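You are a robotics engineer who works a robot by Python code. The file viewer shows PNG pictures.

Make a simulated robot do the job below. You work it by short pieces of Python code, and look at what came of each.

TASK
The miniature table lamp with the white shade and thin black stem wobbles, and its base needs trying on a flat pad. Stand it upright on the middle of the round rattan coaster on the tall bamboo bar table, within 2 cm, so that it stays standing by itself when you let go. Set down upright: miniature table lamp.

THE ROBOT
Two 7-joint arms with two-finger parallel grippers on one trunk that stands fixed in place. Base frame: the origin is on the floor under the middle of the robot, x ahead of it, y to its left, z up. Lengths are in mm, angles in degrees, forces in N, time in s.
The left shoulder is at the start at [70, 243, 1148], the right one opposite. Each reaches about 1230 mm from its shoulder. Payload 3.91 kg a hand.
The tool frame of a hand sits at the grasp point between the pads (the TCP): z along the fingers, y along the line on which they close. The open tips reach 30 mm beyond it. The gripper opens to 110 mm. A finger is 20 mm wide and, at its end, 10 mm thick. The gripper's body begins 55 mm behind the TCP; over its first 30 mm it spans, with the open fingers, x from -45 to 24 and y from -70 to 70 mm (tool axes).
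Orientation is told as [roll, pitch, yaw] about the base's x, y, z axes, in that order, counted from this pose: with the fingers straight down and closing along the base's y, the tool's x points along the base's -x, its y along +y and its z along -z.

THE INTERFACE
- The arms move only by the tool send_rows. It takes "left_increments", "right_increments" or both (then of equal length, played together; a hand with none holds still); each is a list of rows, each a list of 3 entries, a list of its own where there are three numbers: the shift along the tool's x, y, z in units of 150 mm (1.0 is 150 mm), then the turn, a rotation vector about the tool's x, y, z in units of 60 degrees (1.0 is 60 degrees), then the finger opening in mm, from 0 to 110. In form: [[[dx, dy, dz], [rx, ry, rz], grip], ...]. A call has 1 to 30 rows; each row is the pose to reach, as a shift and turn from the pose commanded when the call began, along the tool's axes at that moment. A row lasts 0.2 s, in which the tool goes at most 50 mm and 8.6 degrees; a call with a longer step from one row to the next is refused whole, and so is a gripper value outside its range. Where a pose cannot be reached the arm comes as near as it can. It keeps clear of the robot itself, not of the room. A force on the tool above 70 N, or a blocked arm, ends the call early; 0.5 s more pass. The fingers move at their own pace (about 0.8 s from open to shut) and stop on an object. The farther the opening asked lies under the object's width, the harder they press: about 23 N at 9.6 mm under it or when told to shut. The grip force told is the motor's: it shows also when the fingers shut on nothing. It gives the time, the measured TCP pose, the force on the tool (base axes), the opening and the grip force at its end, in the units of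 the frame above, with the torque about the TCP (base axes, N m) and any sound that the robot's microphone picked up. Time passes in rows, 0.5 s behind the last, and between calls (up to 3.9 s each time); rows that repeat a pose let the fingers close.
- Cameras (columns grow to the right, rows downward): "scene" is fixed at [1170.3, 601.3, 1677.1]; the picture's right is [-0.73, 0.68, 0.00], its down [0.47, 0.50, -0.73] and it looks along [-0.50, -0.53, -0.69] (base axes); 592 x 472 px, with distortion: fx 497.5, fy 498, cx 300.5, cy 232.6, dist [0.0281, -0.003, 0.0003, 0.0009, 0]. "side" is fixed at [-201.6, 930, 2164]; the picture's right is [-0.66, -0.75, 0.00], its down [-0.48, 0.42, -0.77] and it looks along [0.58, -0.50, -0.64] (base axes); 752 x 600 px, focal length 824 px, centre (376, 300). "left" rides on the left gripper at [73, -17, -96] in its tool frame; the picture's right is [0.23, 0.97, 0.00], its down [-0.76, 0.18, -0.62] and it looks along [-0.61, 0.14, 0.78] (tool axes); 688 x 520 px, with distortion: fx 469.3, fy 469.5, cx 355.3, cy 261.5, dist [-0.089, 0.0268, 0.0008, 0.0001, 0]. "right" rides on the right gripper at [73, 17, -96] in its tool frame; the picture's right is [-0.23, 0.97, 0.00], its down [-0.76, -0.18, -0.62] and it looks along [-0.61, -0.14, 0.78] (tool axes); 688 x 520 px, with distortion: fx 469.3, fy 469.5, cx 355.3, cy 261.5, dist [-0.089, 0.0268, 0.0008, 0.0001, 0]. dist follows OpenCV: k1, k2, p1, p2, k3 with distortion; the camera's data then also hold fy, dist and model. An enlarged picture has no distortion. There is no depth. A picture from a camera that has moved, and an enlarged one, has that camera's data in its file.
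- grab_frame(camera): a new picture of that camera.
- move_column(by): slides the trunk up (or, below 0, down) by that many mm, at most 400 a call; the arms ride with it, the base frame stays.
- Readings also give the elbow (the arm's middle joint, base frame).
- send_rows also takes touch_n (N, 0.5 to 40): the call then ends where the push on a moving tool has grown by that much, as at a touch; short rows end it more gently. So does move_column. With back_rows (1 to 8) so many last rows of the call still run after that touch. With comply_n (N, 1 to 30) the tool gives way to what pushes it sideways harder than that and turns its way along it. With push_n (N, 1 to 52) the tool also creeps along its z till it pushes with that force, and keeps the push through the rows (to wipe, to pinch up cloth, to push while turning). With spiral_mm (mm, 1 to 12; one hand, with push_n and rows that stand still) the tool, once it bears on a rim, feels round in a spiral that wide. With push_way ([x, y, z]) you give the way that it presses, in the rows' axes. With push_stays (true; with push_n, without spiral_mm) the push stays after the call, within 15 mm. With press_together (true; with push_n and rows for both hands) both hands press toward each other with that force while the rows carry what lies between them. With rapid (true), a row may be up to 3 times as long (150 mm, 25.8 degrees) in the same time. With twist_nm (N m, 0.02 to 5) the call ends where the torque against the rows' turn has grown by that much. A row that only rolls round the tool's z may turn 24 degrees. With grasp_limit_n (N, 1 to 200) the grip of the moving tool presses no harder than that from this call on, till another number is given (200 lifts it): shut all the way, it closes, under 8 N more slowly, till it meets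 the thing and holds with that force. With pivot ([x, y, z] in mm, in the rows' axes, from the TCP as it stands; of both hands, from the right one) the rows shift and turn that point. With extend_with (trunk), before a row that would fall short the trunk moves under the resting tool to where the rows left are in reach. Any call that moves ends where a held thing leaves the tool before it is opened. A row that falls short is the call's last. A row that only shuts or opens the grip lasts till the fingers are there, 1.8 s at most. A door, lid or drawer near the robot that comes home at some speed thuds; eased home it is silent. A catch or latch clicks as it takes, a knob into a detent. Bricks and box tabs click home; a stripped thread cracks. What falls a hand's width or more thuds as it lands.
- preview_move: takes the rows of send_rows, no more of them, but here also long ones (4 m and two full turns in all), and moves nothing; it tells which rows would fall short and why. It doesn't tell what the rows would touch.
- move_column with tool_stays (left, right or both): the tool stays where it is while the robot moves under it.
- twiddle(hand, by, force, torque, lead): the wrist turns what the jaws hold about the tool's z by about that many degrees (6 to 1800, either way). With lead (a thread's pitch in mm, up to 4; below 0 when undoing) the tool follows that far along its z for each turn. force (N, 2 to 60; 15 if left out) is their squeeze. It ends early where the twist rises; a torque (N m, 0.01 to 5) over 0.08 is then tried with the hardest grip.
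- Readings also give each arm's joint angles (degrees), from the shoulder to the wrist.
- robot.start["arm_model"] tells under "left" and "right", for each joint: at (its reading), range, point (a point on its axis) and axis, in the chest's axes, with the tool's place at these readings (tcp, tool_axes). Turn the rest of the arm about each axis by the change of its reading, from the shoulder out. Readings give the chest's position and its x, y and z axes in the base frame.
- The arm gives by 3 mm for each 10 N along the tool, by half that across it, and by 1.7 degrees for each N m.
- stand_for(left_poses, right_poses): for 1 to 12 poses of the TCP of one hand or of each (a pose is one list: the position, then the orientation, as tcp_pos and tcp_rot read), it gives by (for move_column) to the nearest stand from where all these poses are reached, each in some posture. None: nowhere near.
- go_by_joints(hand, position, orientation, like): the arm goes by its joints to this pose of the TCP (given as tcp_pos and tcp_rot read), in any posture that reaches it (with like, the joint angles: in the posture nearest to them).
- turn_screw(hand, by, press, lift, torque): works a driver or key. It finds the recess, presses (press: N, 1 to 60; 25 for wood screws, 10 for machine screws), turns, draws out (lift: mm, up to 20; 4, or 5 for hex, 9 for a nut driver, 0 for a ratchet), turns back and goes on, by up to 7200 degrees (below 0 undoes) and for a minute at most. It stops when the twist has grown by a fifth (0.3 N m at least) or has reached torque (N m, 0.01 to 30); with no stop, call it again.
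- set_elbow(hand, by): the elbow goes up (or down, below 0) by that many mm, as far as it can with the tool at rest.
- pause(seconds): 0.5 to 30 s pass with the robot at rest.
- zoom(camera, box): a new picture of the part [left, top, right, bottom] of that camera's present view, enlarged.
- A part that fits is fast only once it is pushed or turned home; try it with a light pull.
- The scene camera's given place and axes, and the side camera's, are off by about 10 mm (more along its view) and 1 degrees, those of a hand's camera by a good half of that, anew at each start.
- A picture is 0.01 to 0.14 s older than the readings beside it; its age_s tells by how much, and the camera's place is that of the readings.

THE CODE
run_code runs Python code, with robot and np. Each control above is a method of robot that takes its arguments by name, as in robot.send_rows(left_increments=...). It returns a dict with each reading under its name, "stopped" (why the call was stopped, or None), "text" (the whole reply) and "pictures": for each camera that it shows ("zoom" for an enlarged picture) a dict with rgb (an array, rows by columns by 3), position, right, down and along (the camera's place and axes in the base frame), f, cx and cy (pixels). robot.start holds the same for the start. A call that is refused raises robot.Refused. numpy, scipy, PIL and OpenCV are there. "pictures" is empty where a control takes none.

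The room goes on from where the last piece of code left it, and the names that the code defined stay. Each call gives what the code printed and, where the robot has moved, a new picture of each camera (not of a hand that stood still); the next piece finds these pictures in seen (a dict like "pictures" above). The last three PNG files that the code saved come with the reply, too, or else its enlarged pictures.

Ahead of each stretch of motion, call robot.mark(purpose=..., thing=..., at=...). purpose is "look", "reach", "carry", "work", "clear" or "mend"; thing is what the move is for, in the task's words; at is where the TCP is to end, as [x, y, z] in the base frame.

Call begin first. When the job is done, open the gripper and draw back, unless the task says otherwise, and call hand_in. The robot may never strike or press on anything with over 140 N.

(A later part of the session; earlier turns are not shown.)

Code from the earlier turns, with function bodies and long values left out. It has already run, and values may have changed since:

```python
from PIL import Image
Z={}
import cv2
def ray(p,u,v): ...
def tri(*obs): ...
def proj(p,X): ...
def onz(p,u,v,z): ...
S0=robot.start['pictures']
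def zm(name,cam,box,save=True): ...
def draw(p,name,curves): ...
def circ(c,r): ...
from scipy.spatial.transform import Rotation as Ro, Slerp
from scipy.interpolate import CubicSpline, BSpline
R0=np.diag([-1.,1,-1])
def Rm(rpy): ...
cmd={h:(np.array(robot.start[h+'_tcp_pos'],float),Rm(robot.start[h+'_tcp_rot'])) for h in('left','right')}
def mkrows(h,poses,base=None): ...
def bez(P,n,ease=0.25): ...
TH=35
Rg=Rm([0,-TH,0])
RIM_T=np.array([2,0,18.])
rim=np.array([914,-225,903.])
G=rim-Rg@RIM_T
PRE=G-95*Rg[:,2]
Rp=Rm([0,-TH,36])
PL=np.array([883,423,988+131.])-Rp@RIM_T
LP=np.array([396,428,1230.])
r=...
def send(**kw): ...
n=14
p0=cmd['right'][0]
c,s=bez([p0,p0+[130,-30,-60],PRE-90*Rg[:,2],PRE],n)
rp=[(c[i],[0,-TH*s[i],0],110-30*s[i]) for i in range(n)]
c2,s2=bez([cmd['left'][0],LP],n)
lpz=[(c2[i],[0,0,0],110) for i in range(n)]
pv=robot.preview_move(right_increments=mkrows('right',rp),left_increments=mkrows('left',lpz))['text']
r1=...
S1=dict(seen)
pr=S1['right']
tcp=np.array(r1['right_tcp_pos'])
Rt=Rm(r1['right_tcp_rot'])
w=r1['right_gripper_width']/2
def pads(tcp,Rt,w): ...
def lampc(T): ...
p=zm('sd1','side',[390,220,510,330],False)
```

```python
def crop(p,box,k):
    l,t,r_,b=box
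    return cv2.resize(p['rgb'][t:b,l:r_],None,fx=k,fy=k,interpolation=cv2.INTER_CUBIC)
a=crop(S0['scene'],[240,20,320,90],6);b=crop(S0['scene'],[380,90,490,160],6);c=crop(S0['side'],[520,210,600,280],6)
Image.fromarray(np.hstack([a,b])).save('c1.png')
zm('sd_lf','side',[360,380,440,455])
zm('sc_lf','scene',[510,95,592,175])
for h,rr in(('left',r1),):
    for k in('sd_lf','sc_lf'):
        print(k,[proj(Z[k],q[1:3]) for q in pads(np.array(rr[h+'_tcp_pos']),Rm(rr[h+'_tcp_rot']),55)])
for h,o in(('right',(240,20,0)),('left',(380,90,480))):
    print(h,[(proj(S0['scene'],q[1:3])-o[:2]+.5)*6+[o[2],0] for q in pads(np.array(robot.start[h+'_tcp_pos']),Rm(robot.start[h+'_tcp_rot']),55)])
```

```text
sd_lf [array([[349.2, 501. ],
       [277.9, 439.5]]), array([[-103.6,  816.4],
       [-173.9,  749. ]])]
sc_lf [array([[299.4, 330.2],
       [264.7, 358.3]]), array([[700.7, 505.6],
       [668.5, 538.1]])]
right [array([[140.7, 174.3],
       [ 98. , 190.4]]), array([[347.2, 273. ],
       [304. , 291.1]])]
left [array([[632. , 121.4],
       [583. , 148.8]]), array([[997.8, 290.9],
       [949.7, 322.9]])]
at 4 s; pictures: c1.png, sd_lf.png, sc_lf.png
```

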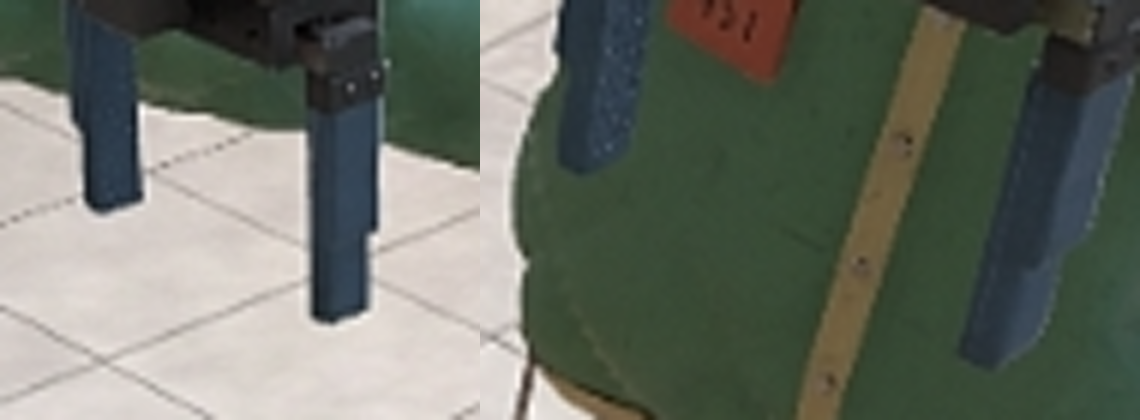

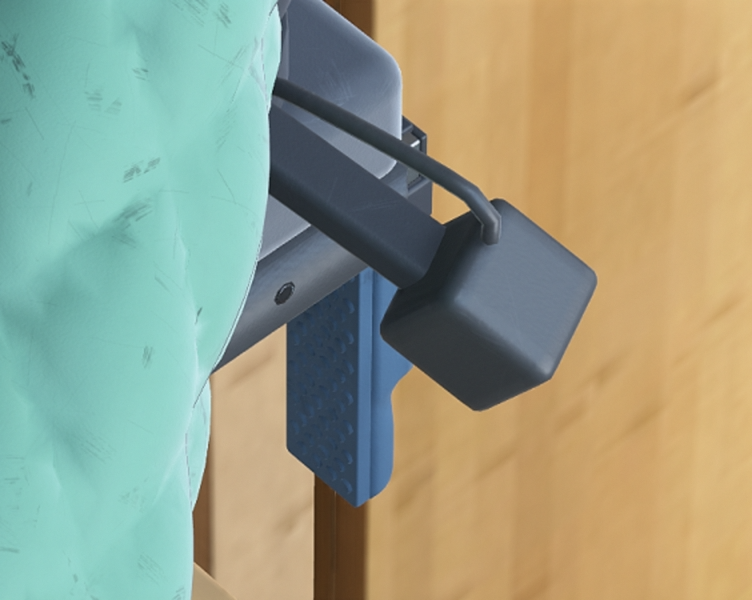

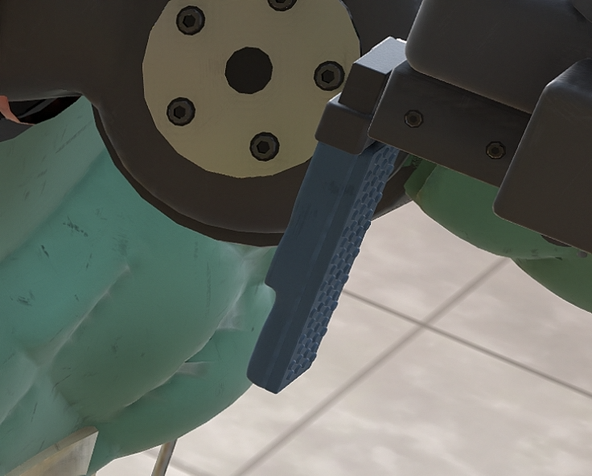

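```python
from scipy.optimize import least_squares
def tp(rr,h,x,y,z): return np.array(rr[h+'_tcp_pos'])+Rm(rr[h+'_tcp_rot'])@np.array([x,y,z],float)
st=robot.start
def ca(u,v): return (240+u/6-.5,20+v/6-.5)
def cb(u,v): return (380+(u-480)/6-.5,90+v/6-.5)
known=[('right',Z['r1'],(119,334),tp(r1,'right',10,-w,30)),('right',Z['r1'],(154,413),tp(r1,'right',-10,-w,30)),
('right',Z['r1'],(543,240),tp(r1,'right',10,w,30)),('right',Z['r1'],(546,325),tp(r1,'right',-10,w,30)),
('right',S0['right'],(192,217),tp(st,'right',10,-55,30)),('right',S0['right'],(217,263),tp(st,'right',-10,-55,30)),
('right',S0['right'],(573,136),tp(st,'right',10,55,30)),('right',S0['right'],(571,194),tp(st,'right',-10,55,30)),
('left',S0['left'],(164,139),tp(st,'left',10,-55,30)),('left',S0['left'],(166,197),tp(st,'left',-10,-55,30)),
('left',S0['left'],(532,212),tp(st,'left',10,55,30)),('left',S0['left'],(509,258),tp(st,'left',-10,55,30)),
('scene',S0['scene'],ca(143,200),tp(st,'right',10,-55,30)),('scene',S0['scene'],ca(100,213),tp(st,'right',-10,-55,30)),
('scene',S0['scene'],ca(311,317),tp(st,'right',-10,55,30)),
('scene',S0['scene'],cb(583,177),tp(st,'left',-10,-55,30)),('scene',S0['scene'],cb(957,353),tp(st,'left',-10,55,30)),
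('scene',Z['sc_lf'],(276,394),tp(r1,'left',-10,-55,30)),('scene',Z['sc_lf'],(312,365),tp(r1,'left',10,-55,30)),
('scene',Z['sc1'],(219,160),tp(r1,'right',-10,-w,30)),('scene',Z['sc1'],(246,162),tp(r1,'right',10,-w,30)),('scene',Z['sc1'],(284,221),tp(r1,'right',-10,w,30)),
('side',Z['sd_lf'],(357,508),tp(r1,'left',10,-55,30)),('side',Z['sd_lf'],(287,449),tp(r1,'left',-10,-55,30)),
('side',Z['sd_lamp'],(153,297),tp(st,'left',10,-55,30)),('side',Z['sd_lamp'],(115,269),tp(st,'left',-10,-55,30)),
('side',Z['sd1'],(255,246),tp(r1,'right',-10,w+10,30)),('side',Z['sd1'],(282,285),tp(r1,'right',10,w+10,30)),
]
ties={'top':[('scene',Z['sc_lamp'],(223,91)),('side',Z['sd_lamp'],(354,100)),('right',Z['r_lamp'],(345,466)),('right',Z['r1'],(317,355))],
'foot':[('scene',Z['sc_lamp'],(303,335)),('side',Z['sd_lamp'],(342,381)),('right',Z['r_lamp'],(326,171))],
'coaster':[('scene',Z['sc_co'],(284,245)),('side',Z['sd_co'],(378,295)),('left',Z['l_co'],(339,278))],
'tabc':[('side',Z['sd_lamp'],(170,433)),('left',Z['l_p'],(125,155))],
'pan1':[('side',Z['sd_a'],(626,369)),('right',Z['r_a'],(47,163))],
'pan2':[('side',Z['sd_a'],(404,510)),('right',Z['r_a'],(539,63))],
'leaf':[('scene',Z['sc_p'],(499,265)),('left',Z['l_p'],(461,420)),('side',Z['sd_p'],(270,315))],
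}
cams=['scene','side','right','left']
def corr(p,x):
    A=np.stack([p['right'],p['down'],p['along']],1)
    B=A@Ro.from_rotvec(x[3:],degrees=True).as_matrix()
    q=dict(p);q['position']=p['position']+A@x[:3];q['right'],q['down'],q['along']=B.T
    return q
def err(c,p,uv,X,x):
    i=cams.index(c);o,d=ray(corr(p,x[6*i:6*i+6]),*uv)
    return np.cross(X-o,d)/(0.7+0.0006*np.linalg.norm(X-o))
def solve():
    def res(x):
        out=[x[:24]/np.array([7,7,12,.7,.7,.7]*2+[4,4,4,.45,.45,.45]*2)]
        for c,p,uv,X in known: out.append(err(c,p,uv,X,x))
        for j,k in enumerate(ties):
            for c,p,uv in ties[k]: out.append(err(c,p,uv,x[24+3*j:27+3*j],x))
        return np.concatenate(out)
    x0=np.r_[np.zeros(24),np.concatenate([tri(*[(p,*uv) for c,p,uv in ties[k]])[0] for k in ties])]
    s=least_squares(res,x0);sg=np.sqrt(np.diag(np.linalg.inv(s.jac.T@s.jac)))
    for i,c in enumerate(cams): print(c,np.round(s.x[6*i:6*i+6],2).tolist())
    for j,k in enumerate(ties): print(k,s.x[24+3*j:27+3*j],sg[24+3*j:27+3*j])
    print(np.linalg.norm(s.fun[24:].reshape(-1,3),axis=1))
    return {c:s.x[6*i:6*i+6] for i,c in enumerate(cams)},{k:s.x[24+3*j:27+3*j] for j,k in enumerate(ties)}
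CX,PT=solve()
for k,c,n_ in(('r1','right','o1'),('sc1','scene','o2'),('sd1','side','o3')):
    draw(corr(Z[k],CX[c]),n_,pads(tcp,Rt,w)+lampc(PT['top']))
```

```text
scene [4.72, -0.63, 8.93, 0.58, -0.22, -0.27]
side [-0.38, -1.18, 1.41, 0.01, 0.08, 0.57]
right [-5.54, -3.67, 8.75, 0.0, -0.31, 0.49]
left [0.72, -4.23, 2.65, -0.75, -0.11, 0.16]
top [ 904.9 -233.8  962.3] [1.3 0.8 0.9]
foot [ 904.5 -232.8  783.7] [1.4 1.7 2.1]
coaster [878.1 420.  999. ] [1.6 1.2 2.2]
tabc [ 749.7   29.8 1004.8] [ 8.7  7.9 11.9]
pan1 [ 768.  -370.9  812.9] [4.3 3.8 6.5]
pan2 [771.    7.2 812. ] [2.2 1.6 3.2]
leaf [ 780.9  272.6 1163.1] [1.3 1.  1.4]
[1.9 1.6 1.6 1.3 0.5 2.  1.1 1.8 0.9 0.2 0.9 1.  0.2 0.9 1.3 0.4 0.4 0.4
 0.2 0.5 0.3 0.8 0.5 0.8 0.7 0.2 0.1 0.4 0.1 0.2 0.3 0.2 0.2 0.8 0.4 0.1
 0.5 0.3 0.9 0.5 0.  0.  0.9 0.5 0.8 0.3 0.8]
at 4 s; pictures: o1.png, o2.png, o3.png
```

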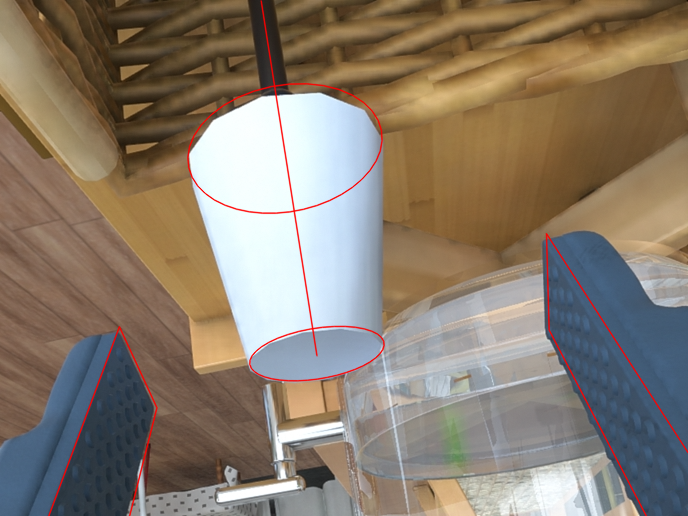

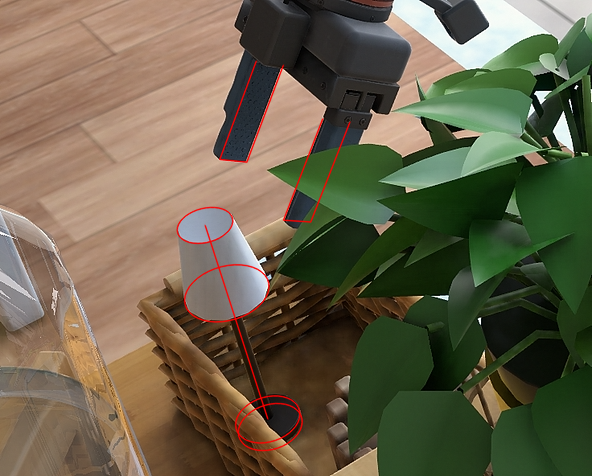

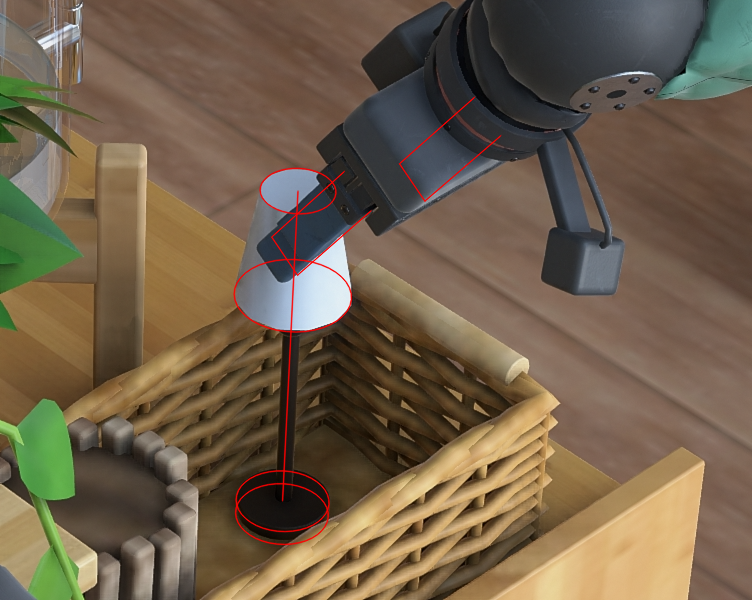

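```python
q=corr(Z['r1'],CX['right'])
V=[(190,155),(216,117),(262,96),(321,94),(367,110),(382,140)]
def f(x):
    a=np.radians(x[0]-36*np.arange(6))
    P=np.stack([904.9+x[1]*np.cos(a),x[3]+x[1]*np.sin(a),np.full(6,x[2])],1)
    return (proj(q,P)-V).ravel()
s=least_squares(f,[270,26,905,-233.6]);print(s.x,s.fun)
zm('r2','right',[270,30,440,250])
zm('sd_p2','side',[240,185,420,375])
```

```text
[ 255.    24.6  902.3 -233. ] [ 7.3  4.1 -3.8  3.4 -0.4 -5.   2.7 -7.   0.4 -0.2 -6.3  6. ]
at 4 s; pictures: r2.png, sd_p2.png
```

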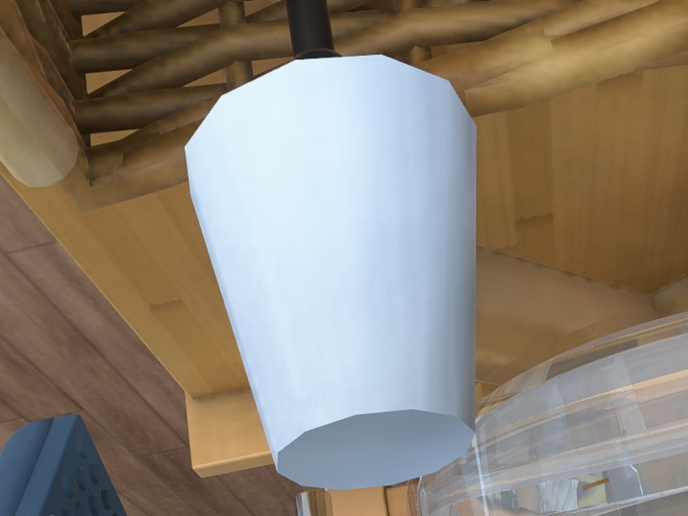

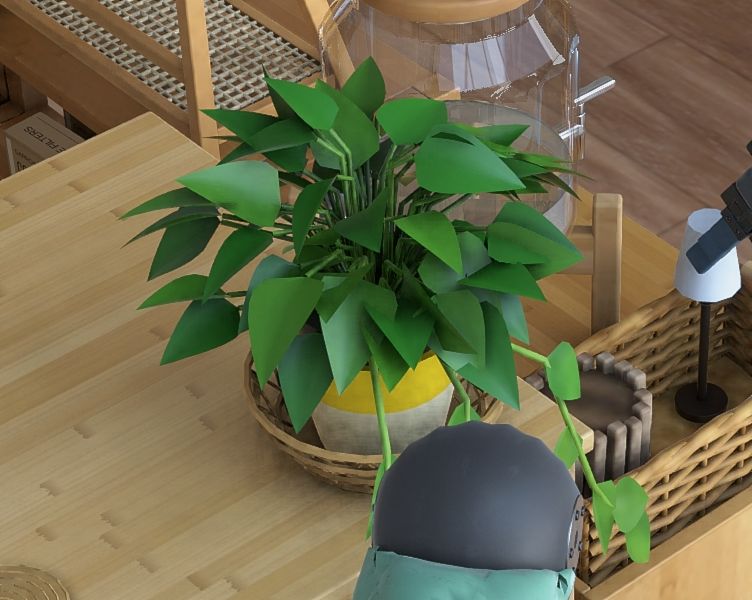

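```python
q=corr(Z['r2'],CX['right'])
V=[(185,147),(221,96),(297,59),(383,54),(450,82),(476,126)]
def f(x):
    a=np.radians(x[0]-x[4]*np.arange(6))
    P=np.stack([904.9+x[1]*np.cos(a),x[3]+x[1]*np.sin(a),np.full(6,x[2])],1)
    return (proj(q,P)-V).ravel()
s=least_squares(f,[270,26,905,-233.6,30]);print(s.x,s.fun)
sc=corr(Z['sc_p'],CX['scene']);sd=corr(Z['sd_p2'],CX['side']);lp=corr(Z['l_p'],CX['left'])
A=[(28,155),(105,177),(115,112),(242,254),(499,265),(487,191),(474,163),(447,128),(405,72),(349,51),(275,31),(394,191),(31,229),(131,92),(393,402),(457,310),(321,334)]
B=[(371,56),(263,78),(199,110),(176,179),(261,391),(297,434),(339,396),(389,391),(414,370),(462,274),(527,187),(585,258),(547,300),(520,411),(530,125),(590,178),(447,102),(581,203),(202,303),(382,252),(530,345)]
for a in A:
    o=sorted([(tri((sc,*a),(sd,*b))[1][0],b,tri((sc,*a),(sd,*b))[0]) for b in B],key=lambda t:t[0])[:2]
    print(a,[(e,b,X.round().tolist()) for e,b,X in o if e<3])
dome=[circ([850,120,z],r) for z,r in((1000,175),(1190,175),(1240,140),(1280,80))]
draw(sc,'o1',dome);draw(sd,'o2',dome);draw(lp,'o3',dome)
```

```text
[ 240.3   26.6  905.7 -233.9   30.3] [-0.1  0.1  0.8 -0.6 -0.7  0.4  0.1  0.2 -0.2 -1.1  0.3  1. ]
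(28, 155) [(0.2, (371, 56), [958.0, 43.0, 1209.0]), (1.0, (530, 125), [919.0, -63.0, 1123.0])]
(105, 177) [(2.7, (527, 187), [883.0, -26.0, 1105.0])]
(115, 112) [(0.2, (447, 102), [892.0, 33.0, 1201.0]), (2.8, (371, 56), [914.0, 78.0, 1242.0])]
(242, 254) []
(499, 265) [(1.3, (261, 391), [781.0, 273.0, 1162.0])]
(487, 191) [(0.5, (389, 391), [733.0, 215.0, 1157.0])]
(474, 163) [(0.1, (414, 370), [729.0, 199.0, 1168.0])]
(447, 128) []
(405, 72) [(0.4, (547, 300), [709.0, 110.0, 1185.0]), (2.4, (199, 110), [842.0, 255.0, 1325.0])]
(349, 51) [(0.4, (585, 258), [723.0, 67.0, 1186.0]), (2.5, (263, 78), [844.0, 211.0, 1321.0])]
(275, 31) []
(394, 191) [(0.4, (520, 411), [727.0, 117.0, 1089.0]), (0.5, (176, 179), [861.0, 266.0, 1268.0])]
(31, 229) []
(131, 92) [(0.5, (371, 56), [904.0, 85.0, 1253.0]), (1.7, (530, 125), [858.0, -8.0, 1179.0])]
(393, 402) []
(457, 310) [(0.4, (297, 434), [788.0, 245.0, 1106.0]), (2.7, (261, 391), [805.0, 259.0, 1135.0])]
(321, 334) [(1.7, (339, 396), [842.0, 171.0, 1061.0])]
at 4 s; pictures: o1.png, o2.png, o3.png
```

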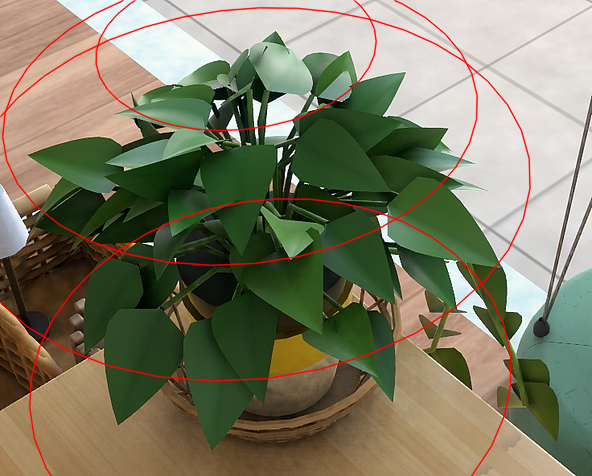

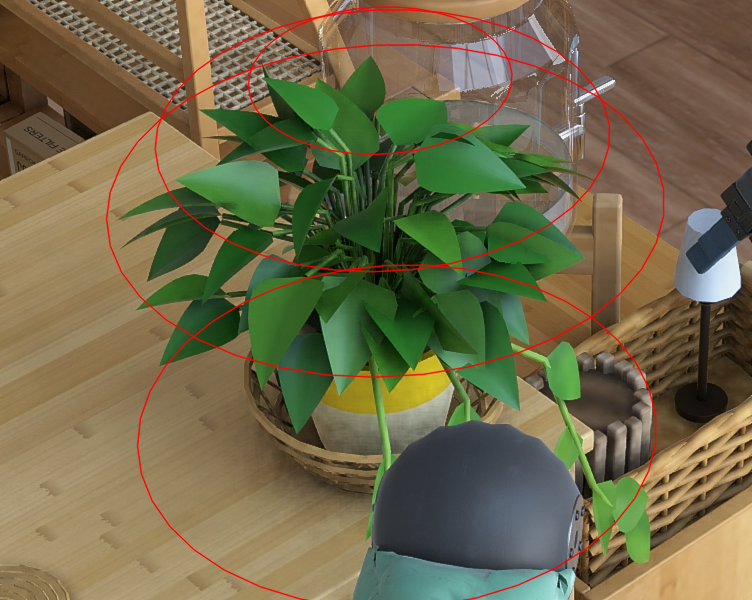

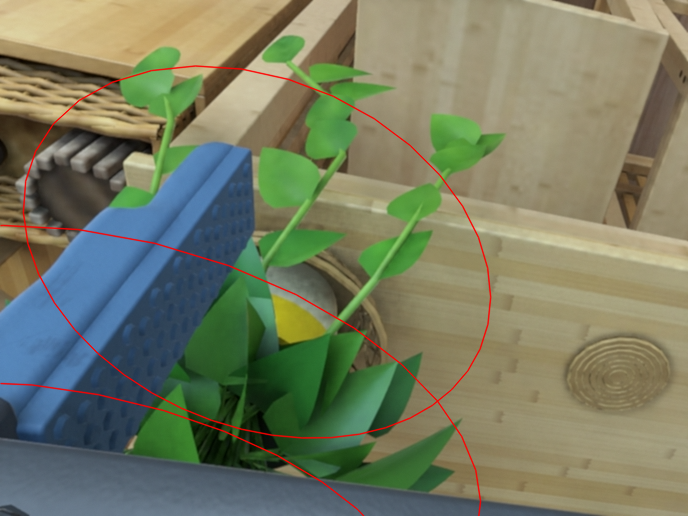

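```python
YG=15
Rg=Rm([0,-TH,YG]); rim=np.array([905,-233.8,905.5]); G=rim-Rg@RIM_T; print(G)
n=8
p0=cmd['right'][0]
c,s=bez([p0,G-65*Rg[:,2],G-35*Rg[:,2],G],n,ease=(0.3,0.5))
rp=[(c[i],[0,-TH,YG*min(1,s[i]/0.65)],80-6*min(1,s[i]*2)) for i in range(n)]
for p_,o_,g_ in rp: print(p_,np.round(o_,1),round(g_),Rm(o_).T@(rim-p_),Rm(o_).T@(rim+[0,0,57]-p_))
robot.mark(purpose='reach',thing='miniature table lamp',at=G.tolist())
r2=send(right=rp)
```

```text
[ 896.6 -236.   921.4]
[ 852.5 -228.2  993.1] [  0.  -35.    1.3] 79 [  7.3  -6.8 101.8] [-25.4  -6.8  55.1]
[ 857.7 -234.8  982.8] [  0.  -35.    4.6] 78 [ 5.6 -2.8 90.4] [-27.1  -2.8  43.7]
[ 865.3 -239.2  969.3] [  0.  -35.    8.7] 75 [ 3.8 -0.6 75.3] [-28.9  -0.6  28.6]
[ 873.9 -240.4  955.6] [  0.  -35.   12.7] 74 [ 2.7 -0.4 59.3] [-30.   -0.4  12.6]
[ 882.5 -239.5  942.4] [  0 -35  15] 74 [ 2.2 -0.4 43.5] [-30.5  -0.4  -3.2]
[ 889.9 -237.8  931.3] [  0 -35  15] 74 [ 2.  -0.  30.1] [-30.7  -0.  -16.6]
[ 894.9 -236.5  924. ] [  0 -35  15] 74 [ 2.  -0.  21.1] [-30.7  -0.  -25.5]
[ 896.6 -236.   921.4] [  0 -35  15] 74 [ 2.  0. 18.] [-30.7   0.  -28.7]
clock: 6.1
left_tcp_pos: [397.4, 429.3, 1233.2]
left_tcp_rot: [-0.1, 0.0, 0.2]
left_wrist_force: [-0.3, 0.3, -0.1]
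left_wrist_torque: [-0.01, -0.02, 0.01]
left_gripper_width: 110.0
left_grip_force: 0.2
left_joint angles: [10.7, 97.1, 28.4, 135.4, 124.4, -110.4, 53.1]
left_elbow: [84.9, 780.0, 1228.5]
right_tcp_pos: [894.2, -237.6, 924.0]
right_tcp_rot: [0.0, -35.1, 15.1]
right_wrist_force: [0.1, 0.0, 0.2]
right_wrist_torque: [-0.01, 0.0, 0.02]
right_gripper_width: 74.0
right_grip_force: 0.0
right_joint angles: [86.5, 50.3, -91.4, 101.7, -116.8, 58.9, -136.1]
right_elbow: [443.5, -636.0, 1116.7]
right joints allow a turn about the tool's z of: [350.0, -40.0]
trunk travel left (down, up): [-586.0, 354.0]
chest position: [8.5, 0.5, 1139.2]
chest axes: [[1.0, -0.0001, -0.0071], [0.0, 1.0, -0.0014], [0.0071, 0.0014, 1.0]]
at 6 s; pictures: scene, right, side
```

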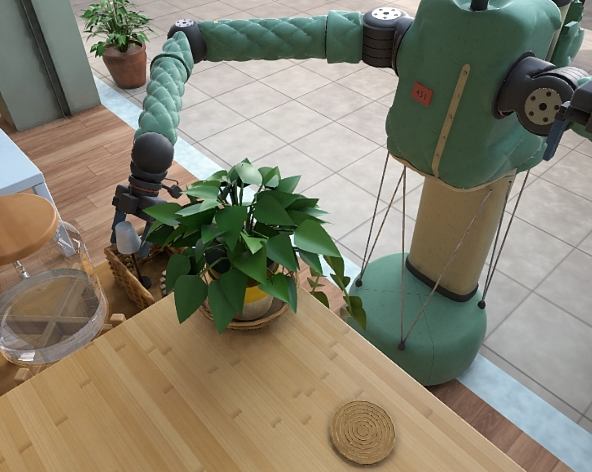

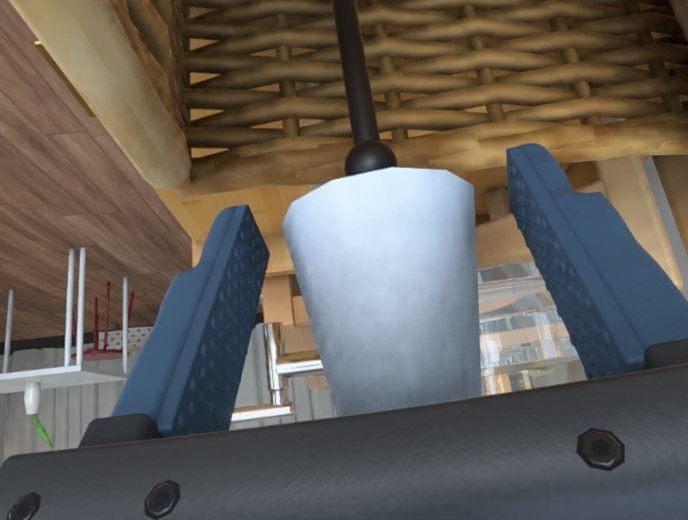

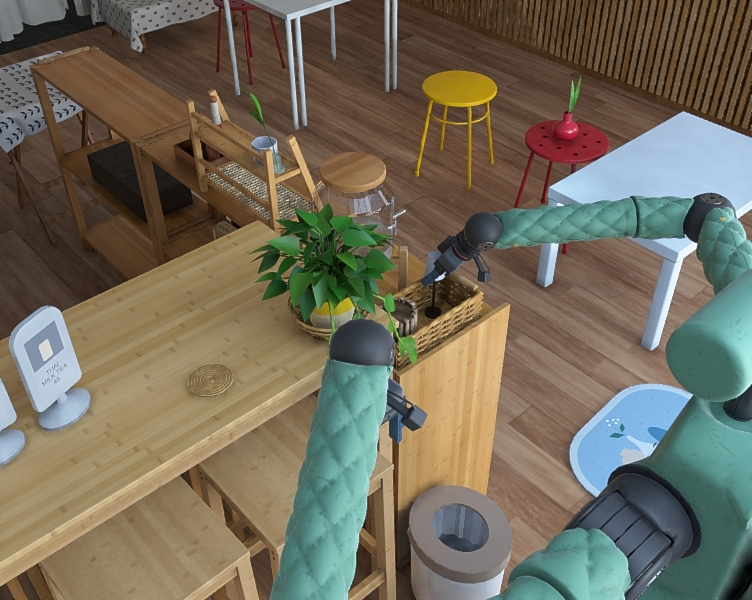

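```python
S2=dict(seen)
q=corr(S2['right'],CX['right'])
tcp=np.array(r2['right_tcp_pos']);Rt=Rm(r2['right_tcp_rot'])
def poly(c,r,a0=0): 
    t=np.radians(a0+30*np.arange(13));return np.array(c)+r*np.stack([np.cos(t),np.sin(t),0*t],1)
draw(q,'o1',pads(tcp,Rt,37)+pads(tcp,Rt,25.7)+[poly(rim,26.6),np.array([rim,rim-[0,0,120]])])
V=[(283,224),(292,202),(331,180),(389,167),(445,170),(474,186)]
def f(x):
    a=np.radians(x[0]-30*np.arange(6))
    P=np.stack([x[1]+26.6*np.cos(a),x[2]+26.6*np.sin(a),np.full(6,x[3])],1)
    return (proj(q,P)-V).ravel()
s=least_squares(f,[270,905,-233.6,905]);print(s.x,s.fun, Rt.T@(s.x[1:]-tcp))
print(Rt.T@(S2['right']['position']-tcp))
p=zm('sc2','scene',[85,190,195,310],False)
draw(corr(p,CX['scene']),'o2',pads(tcp,Rt,37))
```

```text
[ 270.9  907.1 -233.5  904. ] [-0.6  0.9 -0.2  1.   0.3  0.5  1.7  0.1 -0.3 -0.7 -1.3 -1.8] [ 0.4  0.6 24.1]
[ 71.9  16.7 -94.3]
at 6 s; pictures: o1.png, o2.png
```

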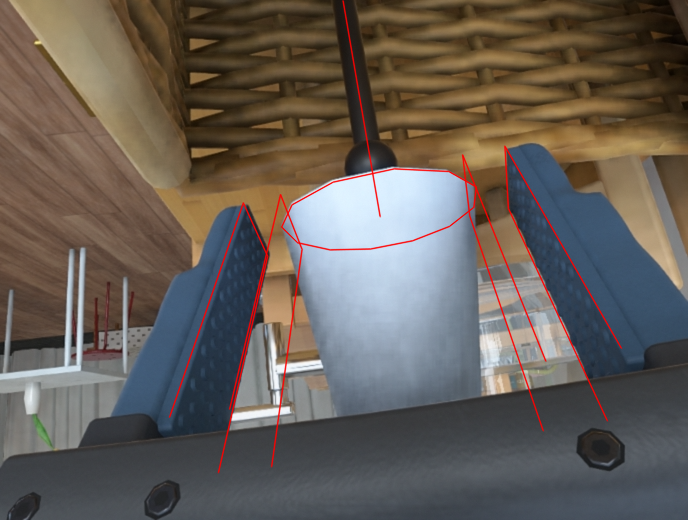

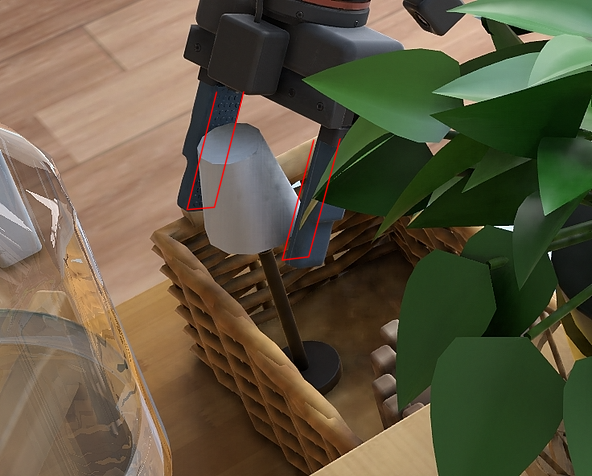

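```python
G2=G+4*Rg[:,2]
o=[0,-TH,YG]
robot.mark(purpose='reach',thing='miniature table lamp',at=G2.tolist())
r3=send(right=[(G+2.5*Rg[:,2],o,68),(G2,o,62),(G2,o,0)],grasp_limit_n=14)
```

```text
clock: 7.6
left_tcp_pos: [397.3, 429.2, 1233.2]
left_tcp_rot: [-0.1, 0.0, 0.2]
left_wrist_force: [-0.3, 0.0, -0.3]
left_wrist_torque: [-0.02, -0.03, 0.01]
left_gripper_width: 110.0
left_grip_force: 0.1
left_joint angles: [10.6, 97.2, 28.4, 135.4, 124.4, -110.4, 53.0]
left_elbow: [86.0, 776.6, 1231.4]
right_tcp_pos: [896.2, -237.0, 920.0]
right_tcp_rot: [0.0, -34.8, 15.1]
right_wrist_force: [0.2, 0.4, 0.8]
right_wrist_torque: [0.03, 0.01, -0.01]
right_gripper_width: 52.6
right_grip_force: 12.6
right_joint angles: [86.3, 50.0, -91.4, 101.3, -116.8, 58.8, -136.3]
right_elbow: [448.5, -633.5, 1118.0]
right joints allow a turn about the tool's z of: [350.0, -40.0]
trunk travel left (down, up): [-586.0, 354.0]
chest position: [8.4, 0.5, 1139.3]
chest axes: [[1.0, 0.0, -0.0069], [0.0, 1.0, -0.0013], [0.0069, 0.0013, 1.0]]
at 8 s; pictures: scene, right, side
```

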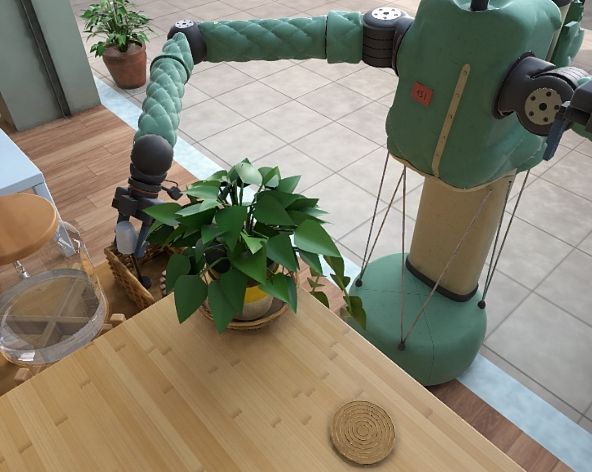

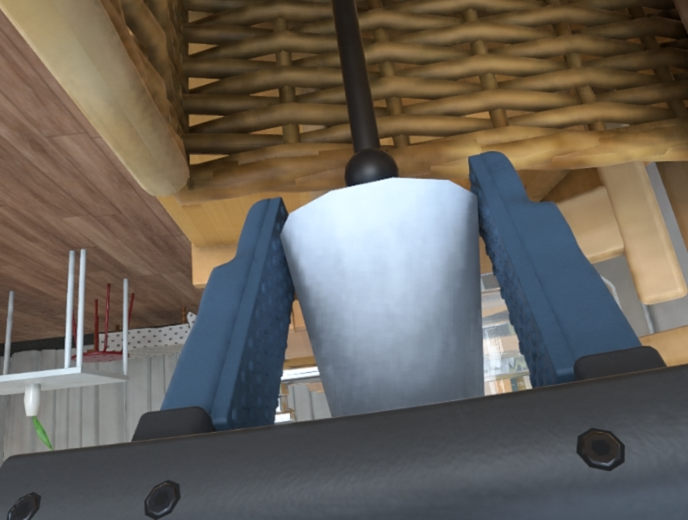

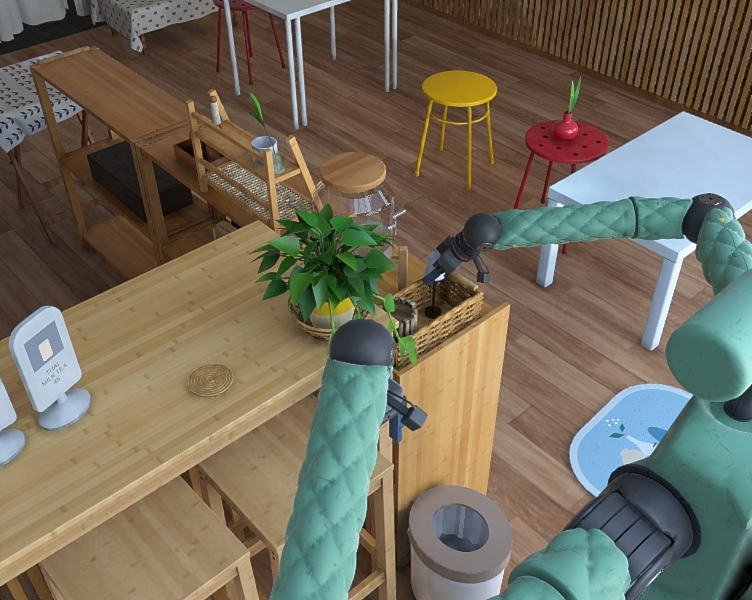

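```python
S3=dict(seen)
L1=G2+[-28,4,125]
c,s=bez([G2,G2+[0,0,15],G2+[-18,3,45],L1],8,ease=(0.5,0.3));print(c-G2)
robot.mark(purpose='carry',thing='miniature table lamp',at=[870,418,1143])
r4=send(right=[(p_,o,0) for p_ in c])
```

```text
[[ -0.4   0.1   4.4]
 [ -3.5   0.6  16.4]
 [ -9.1   1.4  34.3]
 [-15.1   2.3  55.5]
 [-20.2   3.1  77.5]
 [-24.3   3.6  99.6]
 [-27.1   3.9 117.9]
 [-28.    4.  125. ]]
clock: 9.5
left_tcp_pos: [397.3, 429.1, 1233.3]
left_tcp_rot: [-0.1, 0.0, 0.1]
left_wrist_force: [-0.7, -0.4, 0.0]
left_wrist_torque: [0.04, 0.0, -0.01]
left_gripper_width: 110.0
left_grip_force: 0.1
left_joint angles: [10.7, 97.8, 28.6, 135.0, 124.9, -110.3, 52.8]
left_elbow: [86.3, 775.1, 1228.2]
right_tcp_pos: [868.7, -231.4, 1043.1]
right_tcp_rot: [-0.1, -34.8, 15.3]
right_wrist_force: [-0.1, 0.9, 0.0]
right_wrist_torque: [-0.01, 0.03, -0.03]
right_gripper_width: 52.6
right_grip_force: 12.9
right_joint angles: [94.8, 51.5, -88.7, 105.4, -109.0, 67.2, -137.1]
right_elbow: [434.7, -642.3, 1167.1]
right joints allow a turn about the tool's z of: [350.0, -30.0]
trunk travel left (down, up): [-586.0, 354.0]
chest position: [7.7, 1.1, 1135.0]
chest axes: [[1.0, 0.0, -0.0068], [0.0, 1.0, -0.0012], [0.0068, 0.0012, 1.0]]
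at 10 s; pictures: scene, right, side
```

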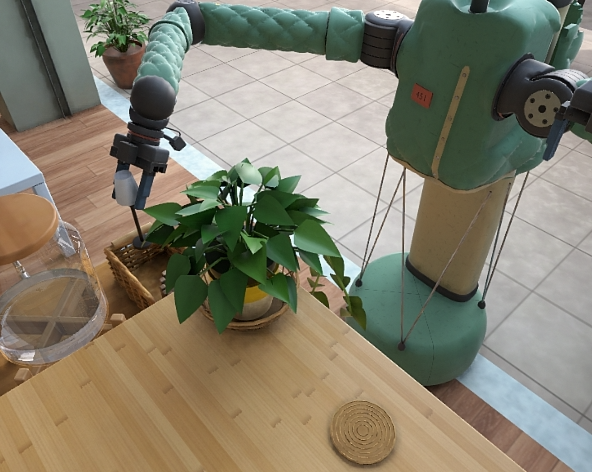

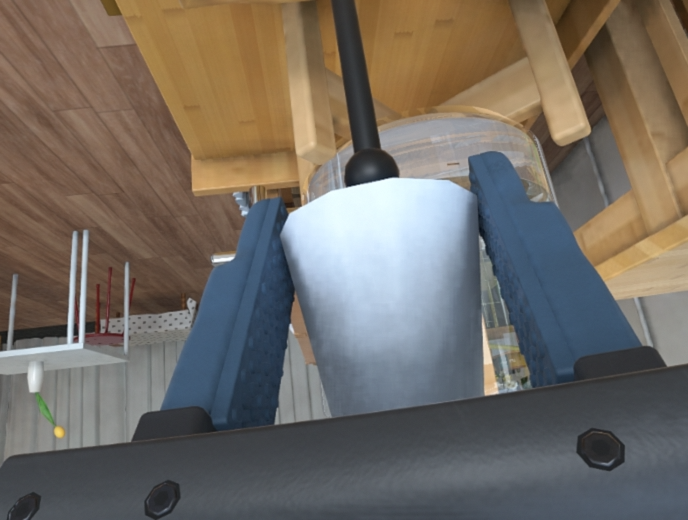

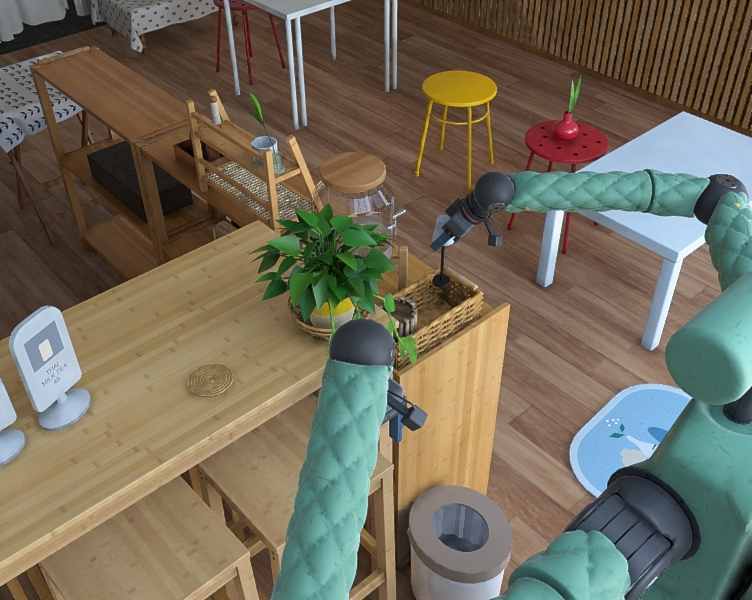

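```python
S4=dict(seen)
UP=280
off=np.array([906,-233.5,776])-np.array(r3['right_tcp_pos']);print('base from tcp',off)
CO=PT['coaster']
HOV=CO+[0,0,30]-off
def carry(p0,n=26):
    P=[p0,[720,-130,1350],[590,120,1385],[680,370,1340],HOV+[-15,0,110],HOV]
    return bez(P,n,ease=(0.15,0.25))[0]
c=carry(L1+[0,0,UP],28)
b=c+off
for p_,b_,d in zip(c,b,np.linalg.norm(np.diff(np.vstack([L1+[0,0,UP],c]),axis=0),axis=1)): print(p_,'base r',round(np.hypot(b_[0]-850,b_[1]-122)),'z',round(b_[2]),'step',round(d))
print(robot.preview_move(right_increments=mkrows('right',[(p_-[0,0,UP],o,0) for p_ in c]+[(c[-1]-[0,0,UP+40],o,0)]))['text'])
zm('sc4','scene',[90,160,190,260]);zm('sd4','side',[395,200,495,300]);
```

```text
base from tcp [   9.8    3.5 -144. ]
[ 864.9 -227.4 1324.2] base r 347 z 1180 step 7
[ 848.  -215.5 1327.2] base r 334 z 1183 step 21
[ 823.3 -196.5 1331.8] base r 315 z 1188 step 32
[ 794.8 -172.2 1337.2] base r 294 z 1193 step 38
[ 766.8 -145.1 1342.7] base r 274 z 1199 step 39
[ 740.6 -116.1 1348. ] base r 255 z 1204 step 39
[ 716.6  -85.3 1352.9] base r 238 z 1209 step 39
[ 695.   -52.7 1357.5] base r 224 z 1213 step 39
[ 676.1  -18.3 1361.5] base r 214 z 1218 step 39
[ 660.2   17.5 1364.9] base r 206 z 1221 step 39
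[ 647.6   54.8 1367.3] base r 203 z 1223 step 39
[ 638.6   93.1 1368.7] base r 203 z 1225 step 39
[ 633.5  132.1 1368.6] base r 207 z 1225 step 39
[ 632.9  171.5 1366.9] base r 214 z 1223 step 39
[ 637.4  210.4 1363.4] base r 223 z 1219 step 39
[ 647.6  248.  1358.1] base r 232 z 1214 step 39
[ 663.5  283.3 1350.9] base r 242 z 1207 step 39
[ 685.   315.1 1342.2] base r 251 z 1198 step 39
[ 711.3  342.6 1332.1] base r 259 z 1188 step 39
[ 741.3  365.4 1320.7] base r 266 z 1177 step 39
[ 772.9  383.8 1306.2] base r 274 z 1162 step 39
[ 803.7  397.9 1286.8] base r 282 z 1143 step 39
[ 829.9  407.5 1262.5] base r 289 z 1118 step 37
[ 848.5  413.  1235.5] base r 295 z 1092 step 33
[ 859.6  415.5 1210.2] base r 298 z 1066 step 28
[ 865.3  416.3 1190.1] base r 299 z 1046 step 21
[ 867.7  416.5 1177.3] base r 299 z 1033 step 13
[ 868.3  416.5 1173. ] base r 299 z 1029 step 4
every row is in reach
at 10 s; pictures: scene, side, sc4.png, sd4.png
```

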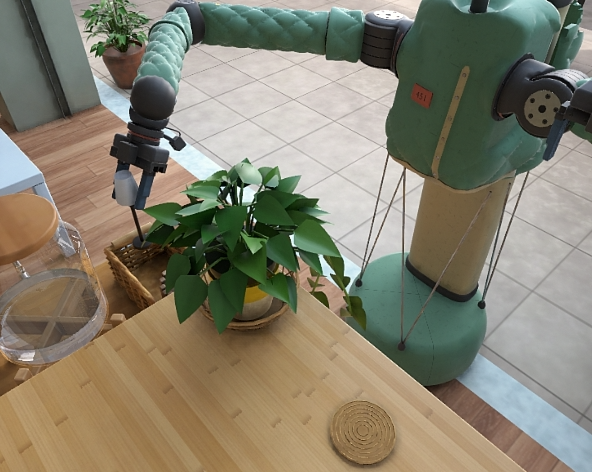

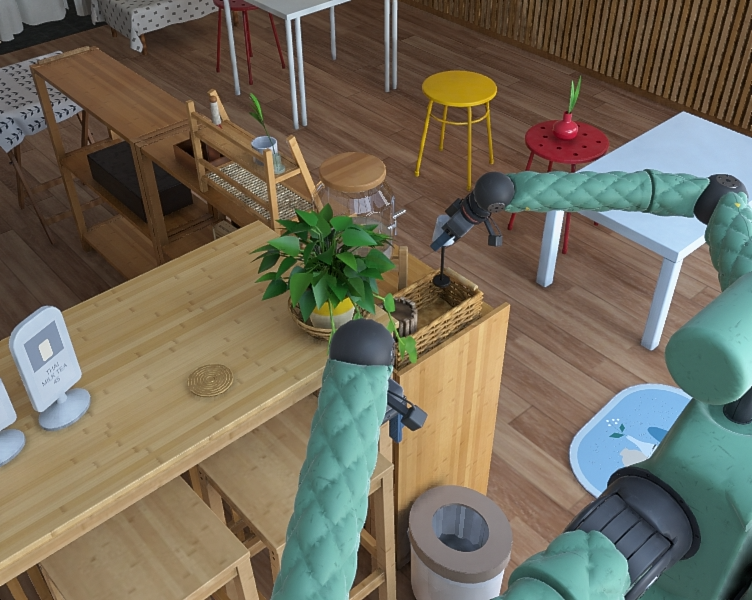

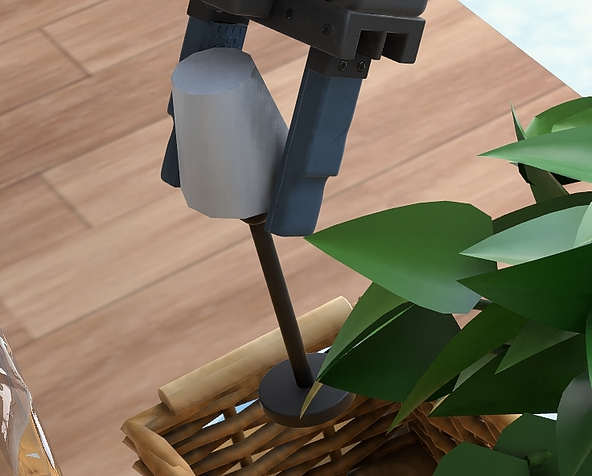

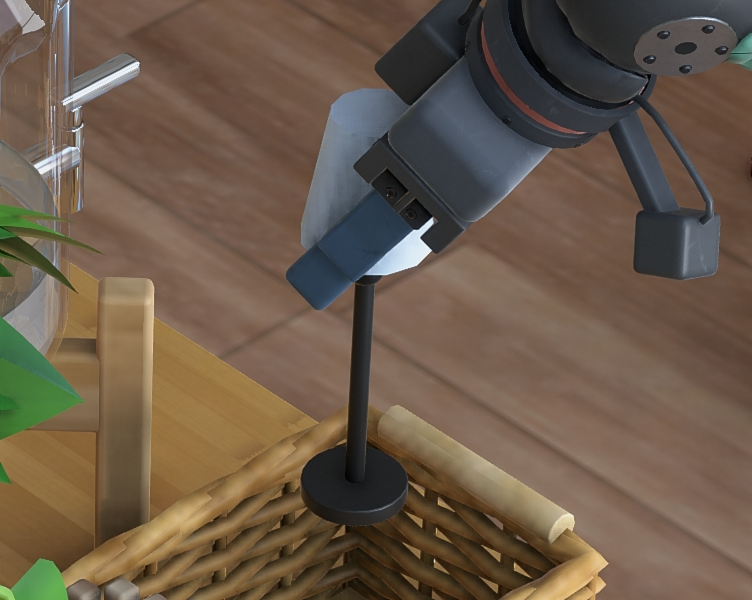

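```python
sc=corr(Z['sc4'],CX['scene']);sd=corr(Z['sd4'],CX['side'])
T=tri((sc,213,72),(sd,366,112));F=tri((sc,306,382),(sd,355,478));print(T,F,F[0]-r4['right_tcp_pos'])
robot.mark(purpose='carry',thing='miniature table lamp',at=(CO-off).tolist())
r5=robot.move_column(by=UP);print(r5['text'])
dz=r5['right_tcp_pos'][2]-r4['right_tcp_pos'][2]
if not r5['stopped'] and abs(dz-UP)<10 and r5['right_gripper_width']>50:
    for h in cmd: cmd[h]=(cmd[h][0]+[0,0,UP],cmd[h][1])
    c=carry(cmd['right'][0],28)
    r6=send(right=[(p_,o,0) for p_ in c])
```

```text
(array([ 877.8, -225.3, 1086.1]), [0.3, 0.3]) (array([ 876.2, -229. ,  905.2]), [0.1, 0.1]) [   7.5    2.4 -137.9]
clock: 13.5
left_tcp_pos: [398.8, 428.1, 1511.3]
left_tcp_rot: [-0.1, 0.1, 0.2]
left_wrist_force: [-0.3, -0.4, 0.3]
left_wrist_torque: [0.02, -0.03, -0.01]
left_gripper_width: 110.0
left_grip_force: 0.2
left_joint angles: [10.6, 97.7, 29.0, 135.1, 125.0, -110.5, 53.0]
left_elbow: [87.0, 776.1, 1508.5]
right_tcp_pos: [870.3, -231.3, 1322.9]
right_tcp_rot: [-0.1, -34.8, 15.2]
right_wrist_force: [0.0, 0.3, -0.2]
right_wrist_torque: [-0.03, -0.01, -0.01]
right_gripper_width: 52.6
right_grip_force: 12.8
right_joint angles: [95.1, 51.7, -89.0, 105.7, -108.9, 67.1, -136.9]
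right_elbow: [433.9, -642.0, 1447.4]
trunk travel left (down, up): [-861.0, 79.0]
chest position: [10.7, 0.6, 1414.6]
chest axes: [[1.0, 0.0, -0.0072], [0.0, 1.0, -0.0012], [0.0072, 0.0012, 1.0]]
clock: 20.1
left_tcp_pos: [397.6, 430.5, 1511.8]
left_tcp_rot: [-0.1, 0.1, 0.2]
left_wrist_force: [0.6, 0.5, 0.3]
left_wrist_torque: [0.0, 0.01, 0.02]
left_gripper_width: 110.0
left_grip_force: 0.1
left_joint angles: [10.3, 99.0, 29.2, 135.4, 125.8, -109.4, 53.3]
left_elbow: [83.5, 776.2, 1521.5]
right_tcp_pos: [867.4, 415.8, 1172.9]
right_tcp_rot: [0.0, -35.1, 15.0]
right_wrist_force: [0.0, 0.0, -0.7]
right_wrist_torque: [0.01, 0.0, 0.02]
right_gripper_width: 52.6
right_grip_force: 12.6
right_joint angles: [88.6, -12.4, -97.6, 63.0, -121.1, 67.1, -110.6]
right_elbow: [591.8, -93.5, 1397.4]
right joints allow a turn about the tool's z of: [300.0, -60.0]
trunk travel left (down, up): [-861.0, 79.0]
chest position: [10.5, 10.1, 1413.8]
chest axes: [[1.0, -0.0001, -0.0079], [0.0, 1.0, -0.0063], [0.0079, 0.0063, 0.9999]]
at 20 s; pictures: scene, right, left, side
```

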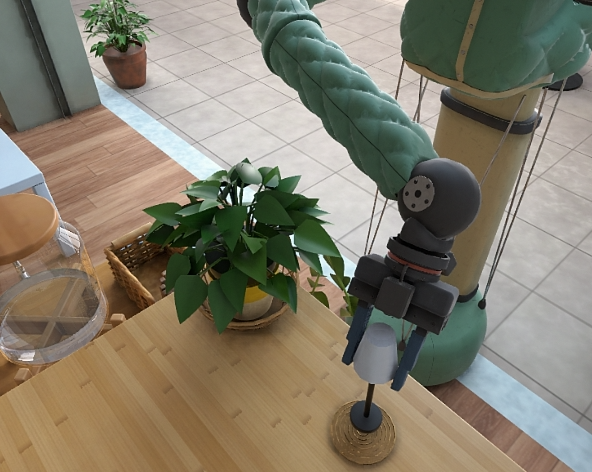

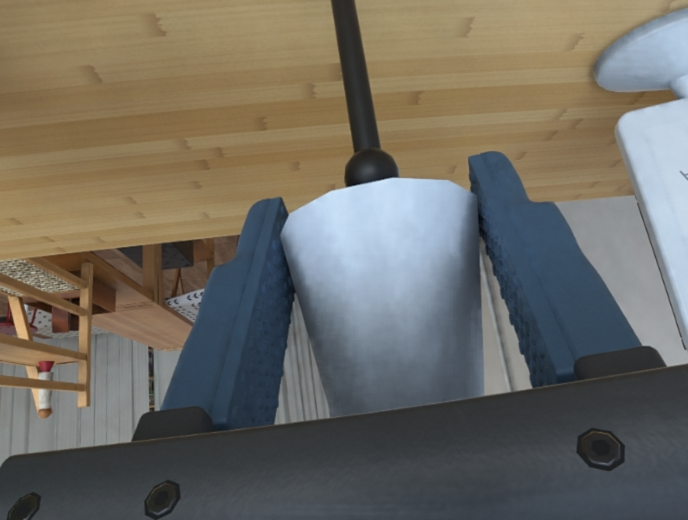

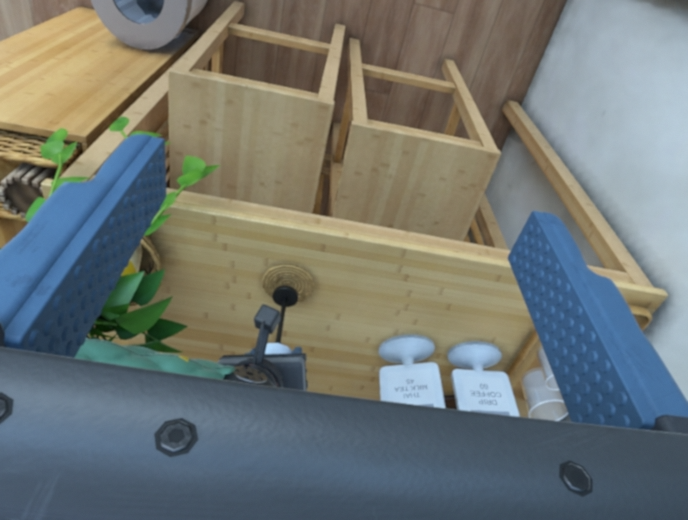

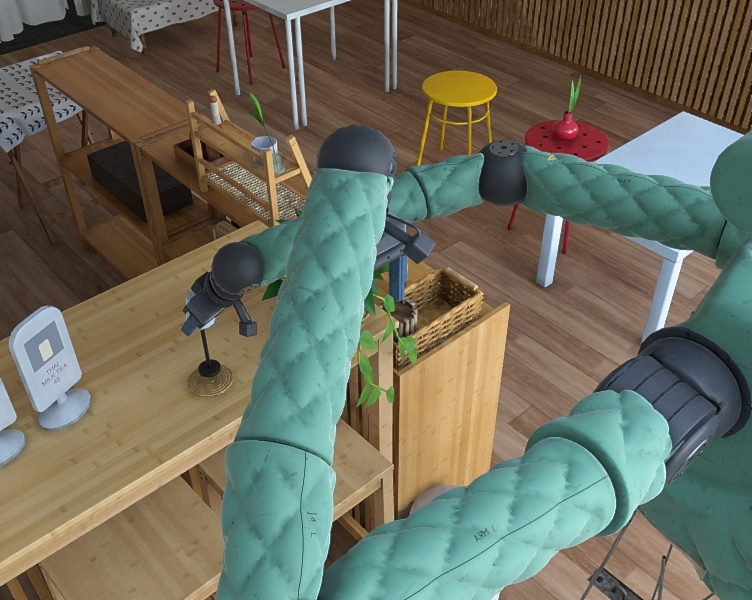

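```python
S6=dict(seen)
zm('sc6','scene',[300,310,440,470]);zm('sd6','side',[160,290,260,405]);zm('l6','left',[240,255,335,360]);
```

```text
at 20 s; pictures: sc6.png, sd6.png, l6.png
```

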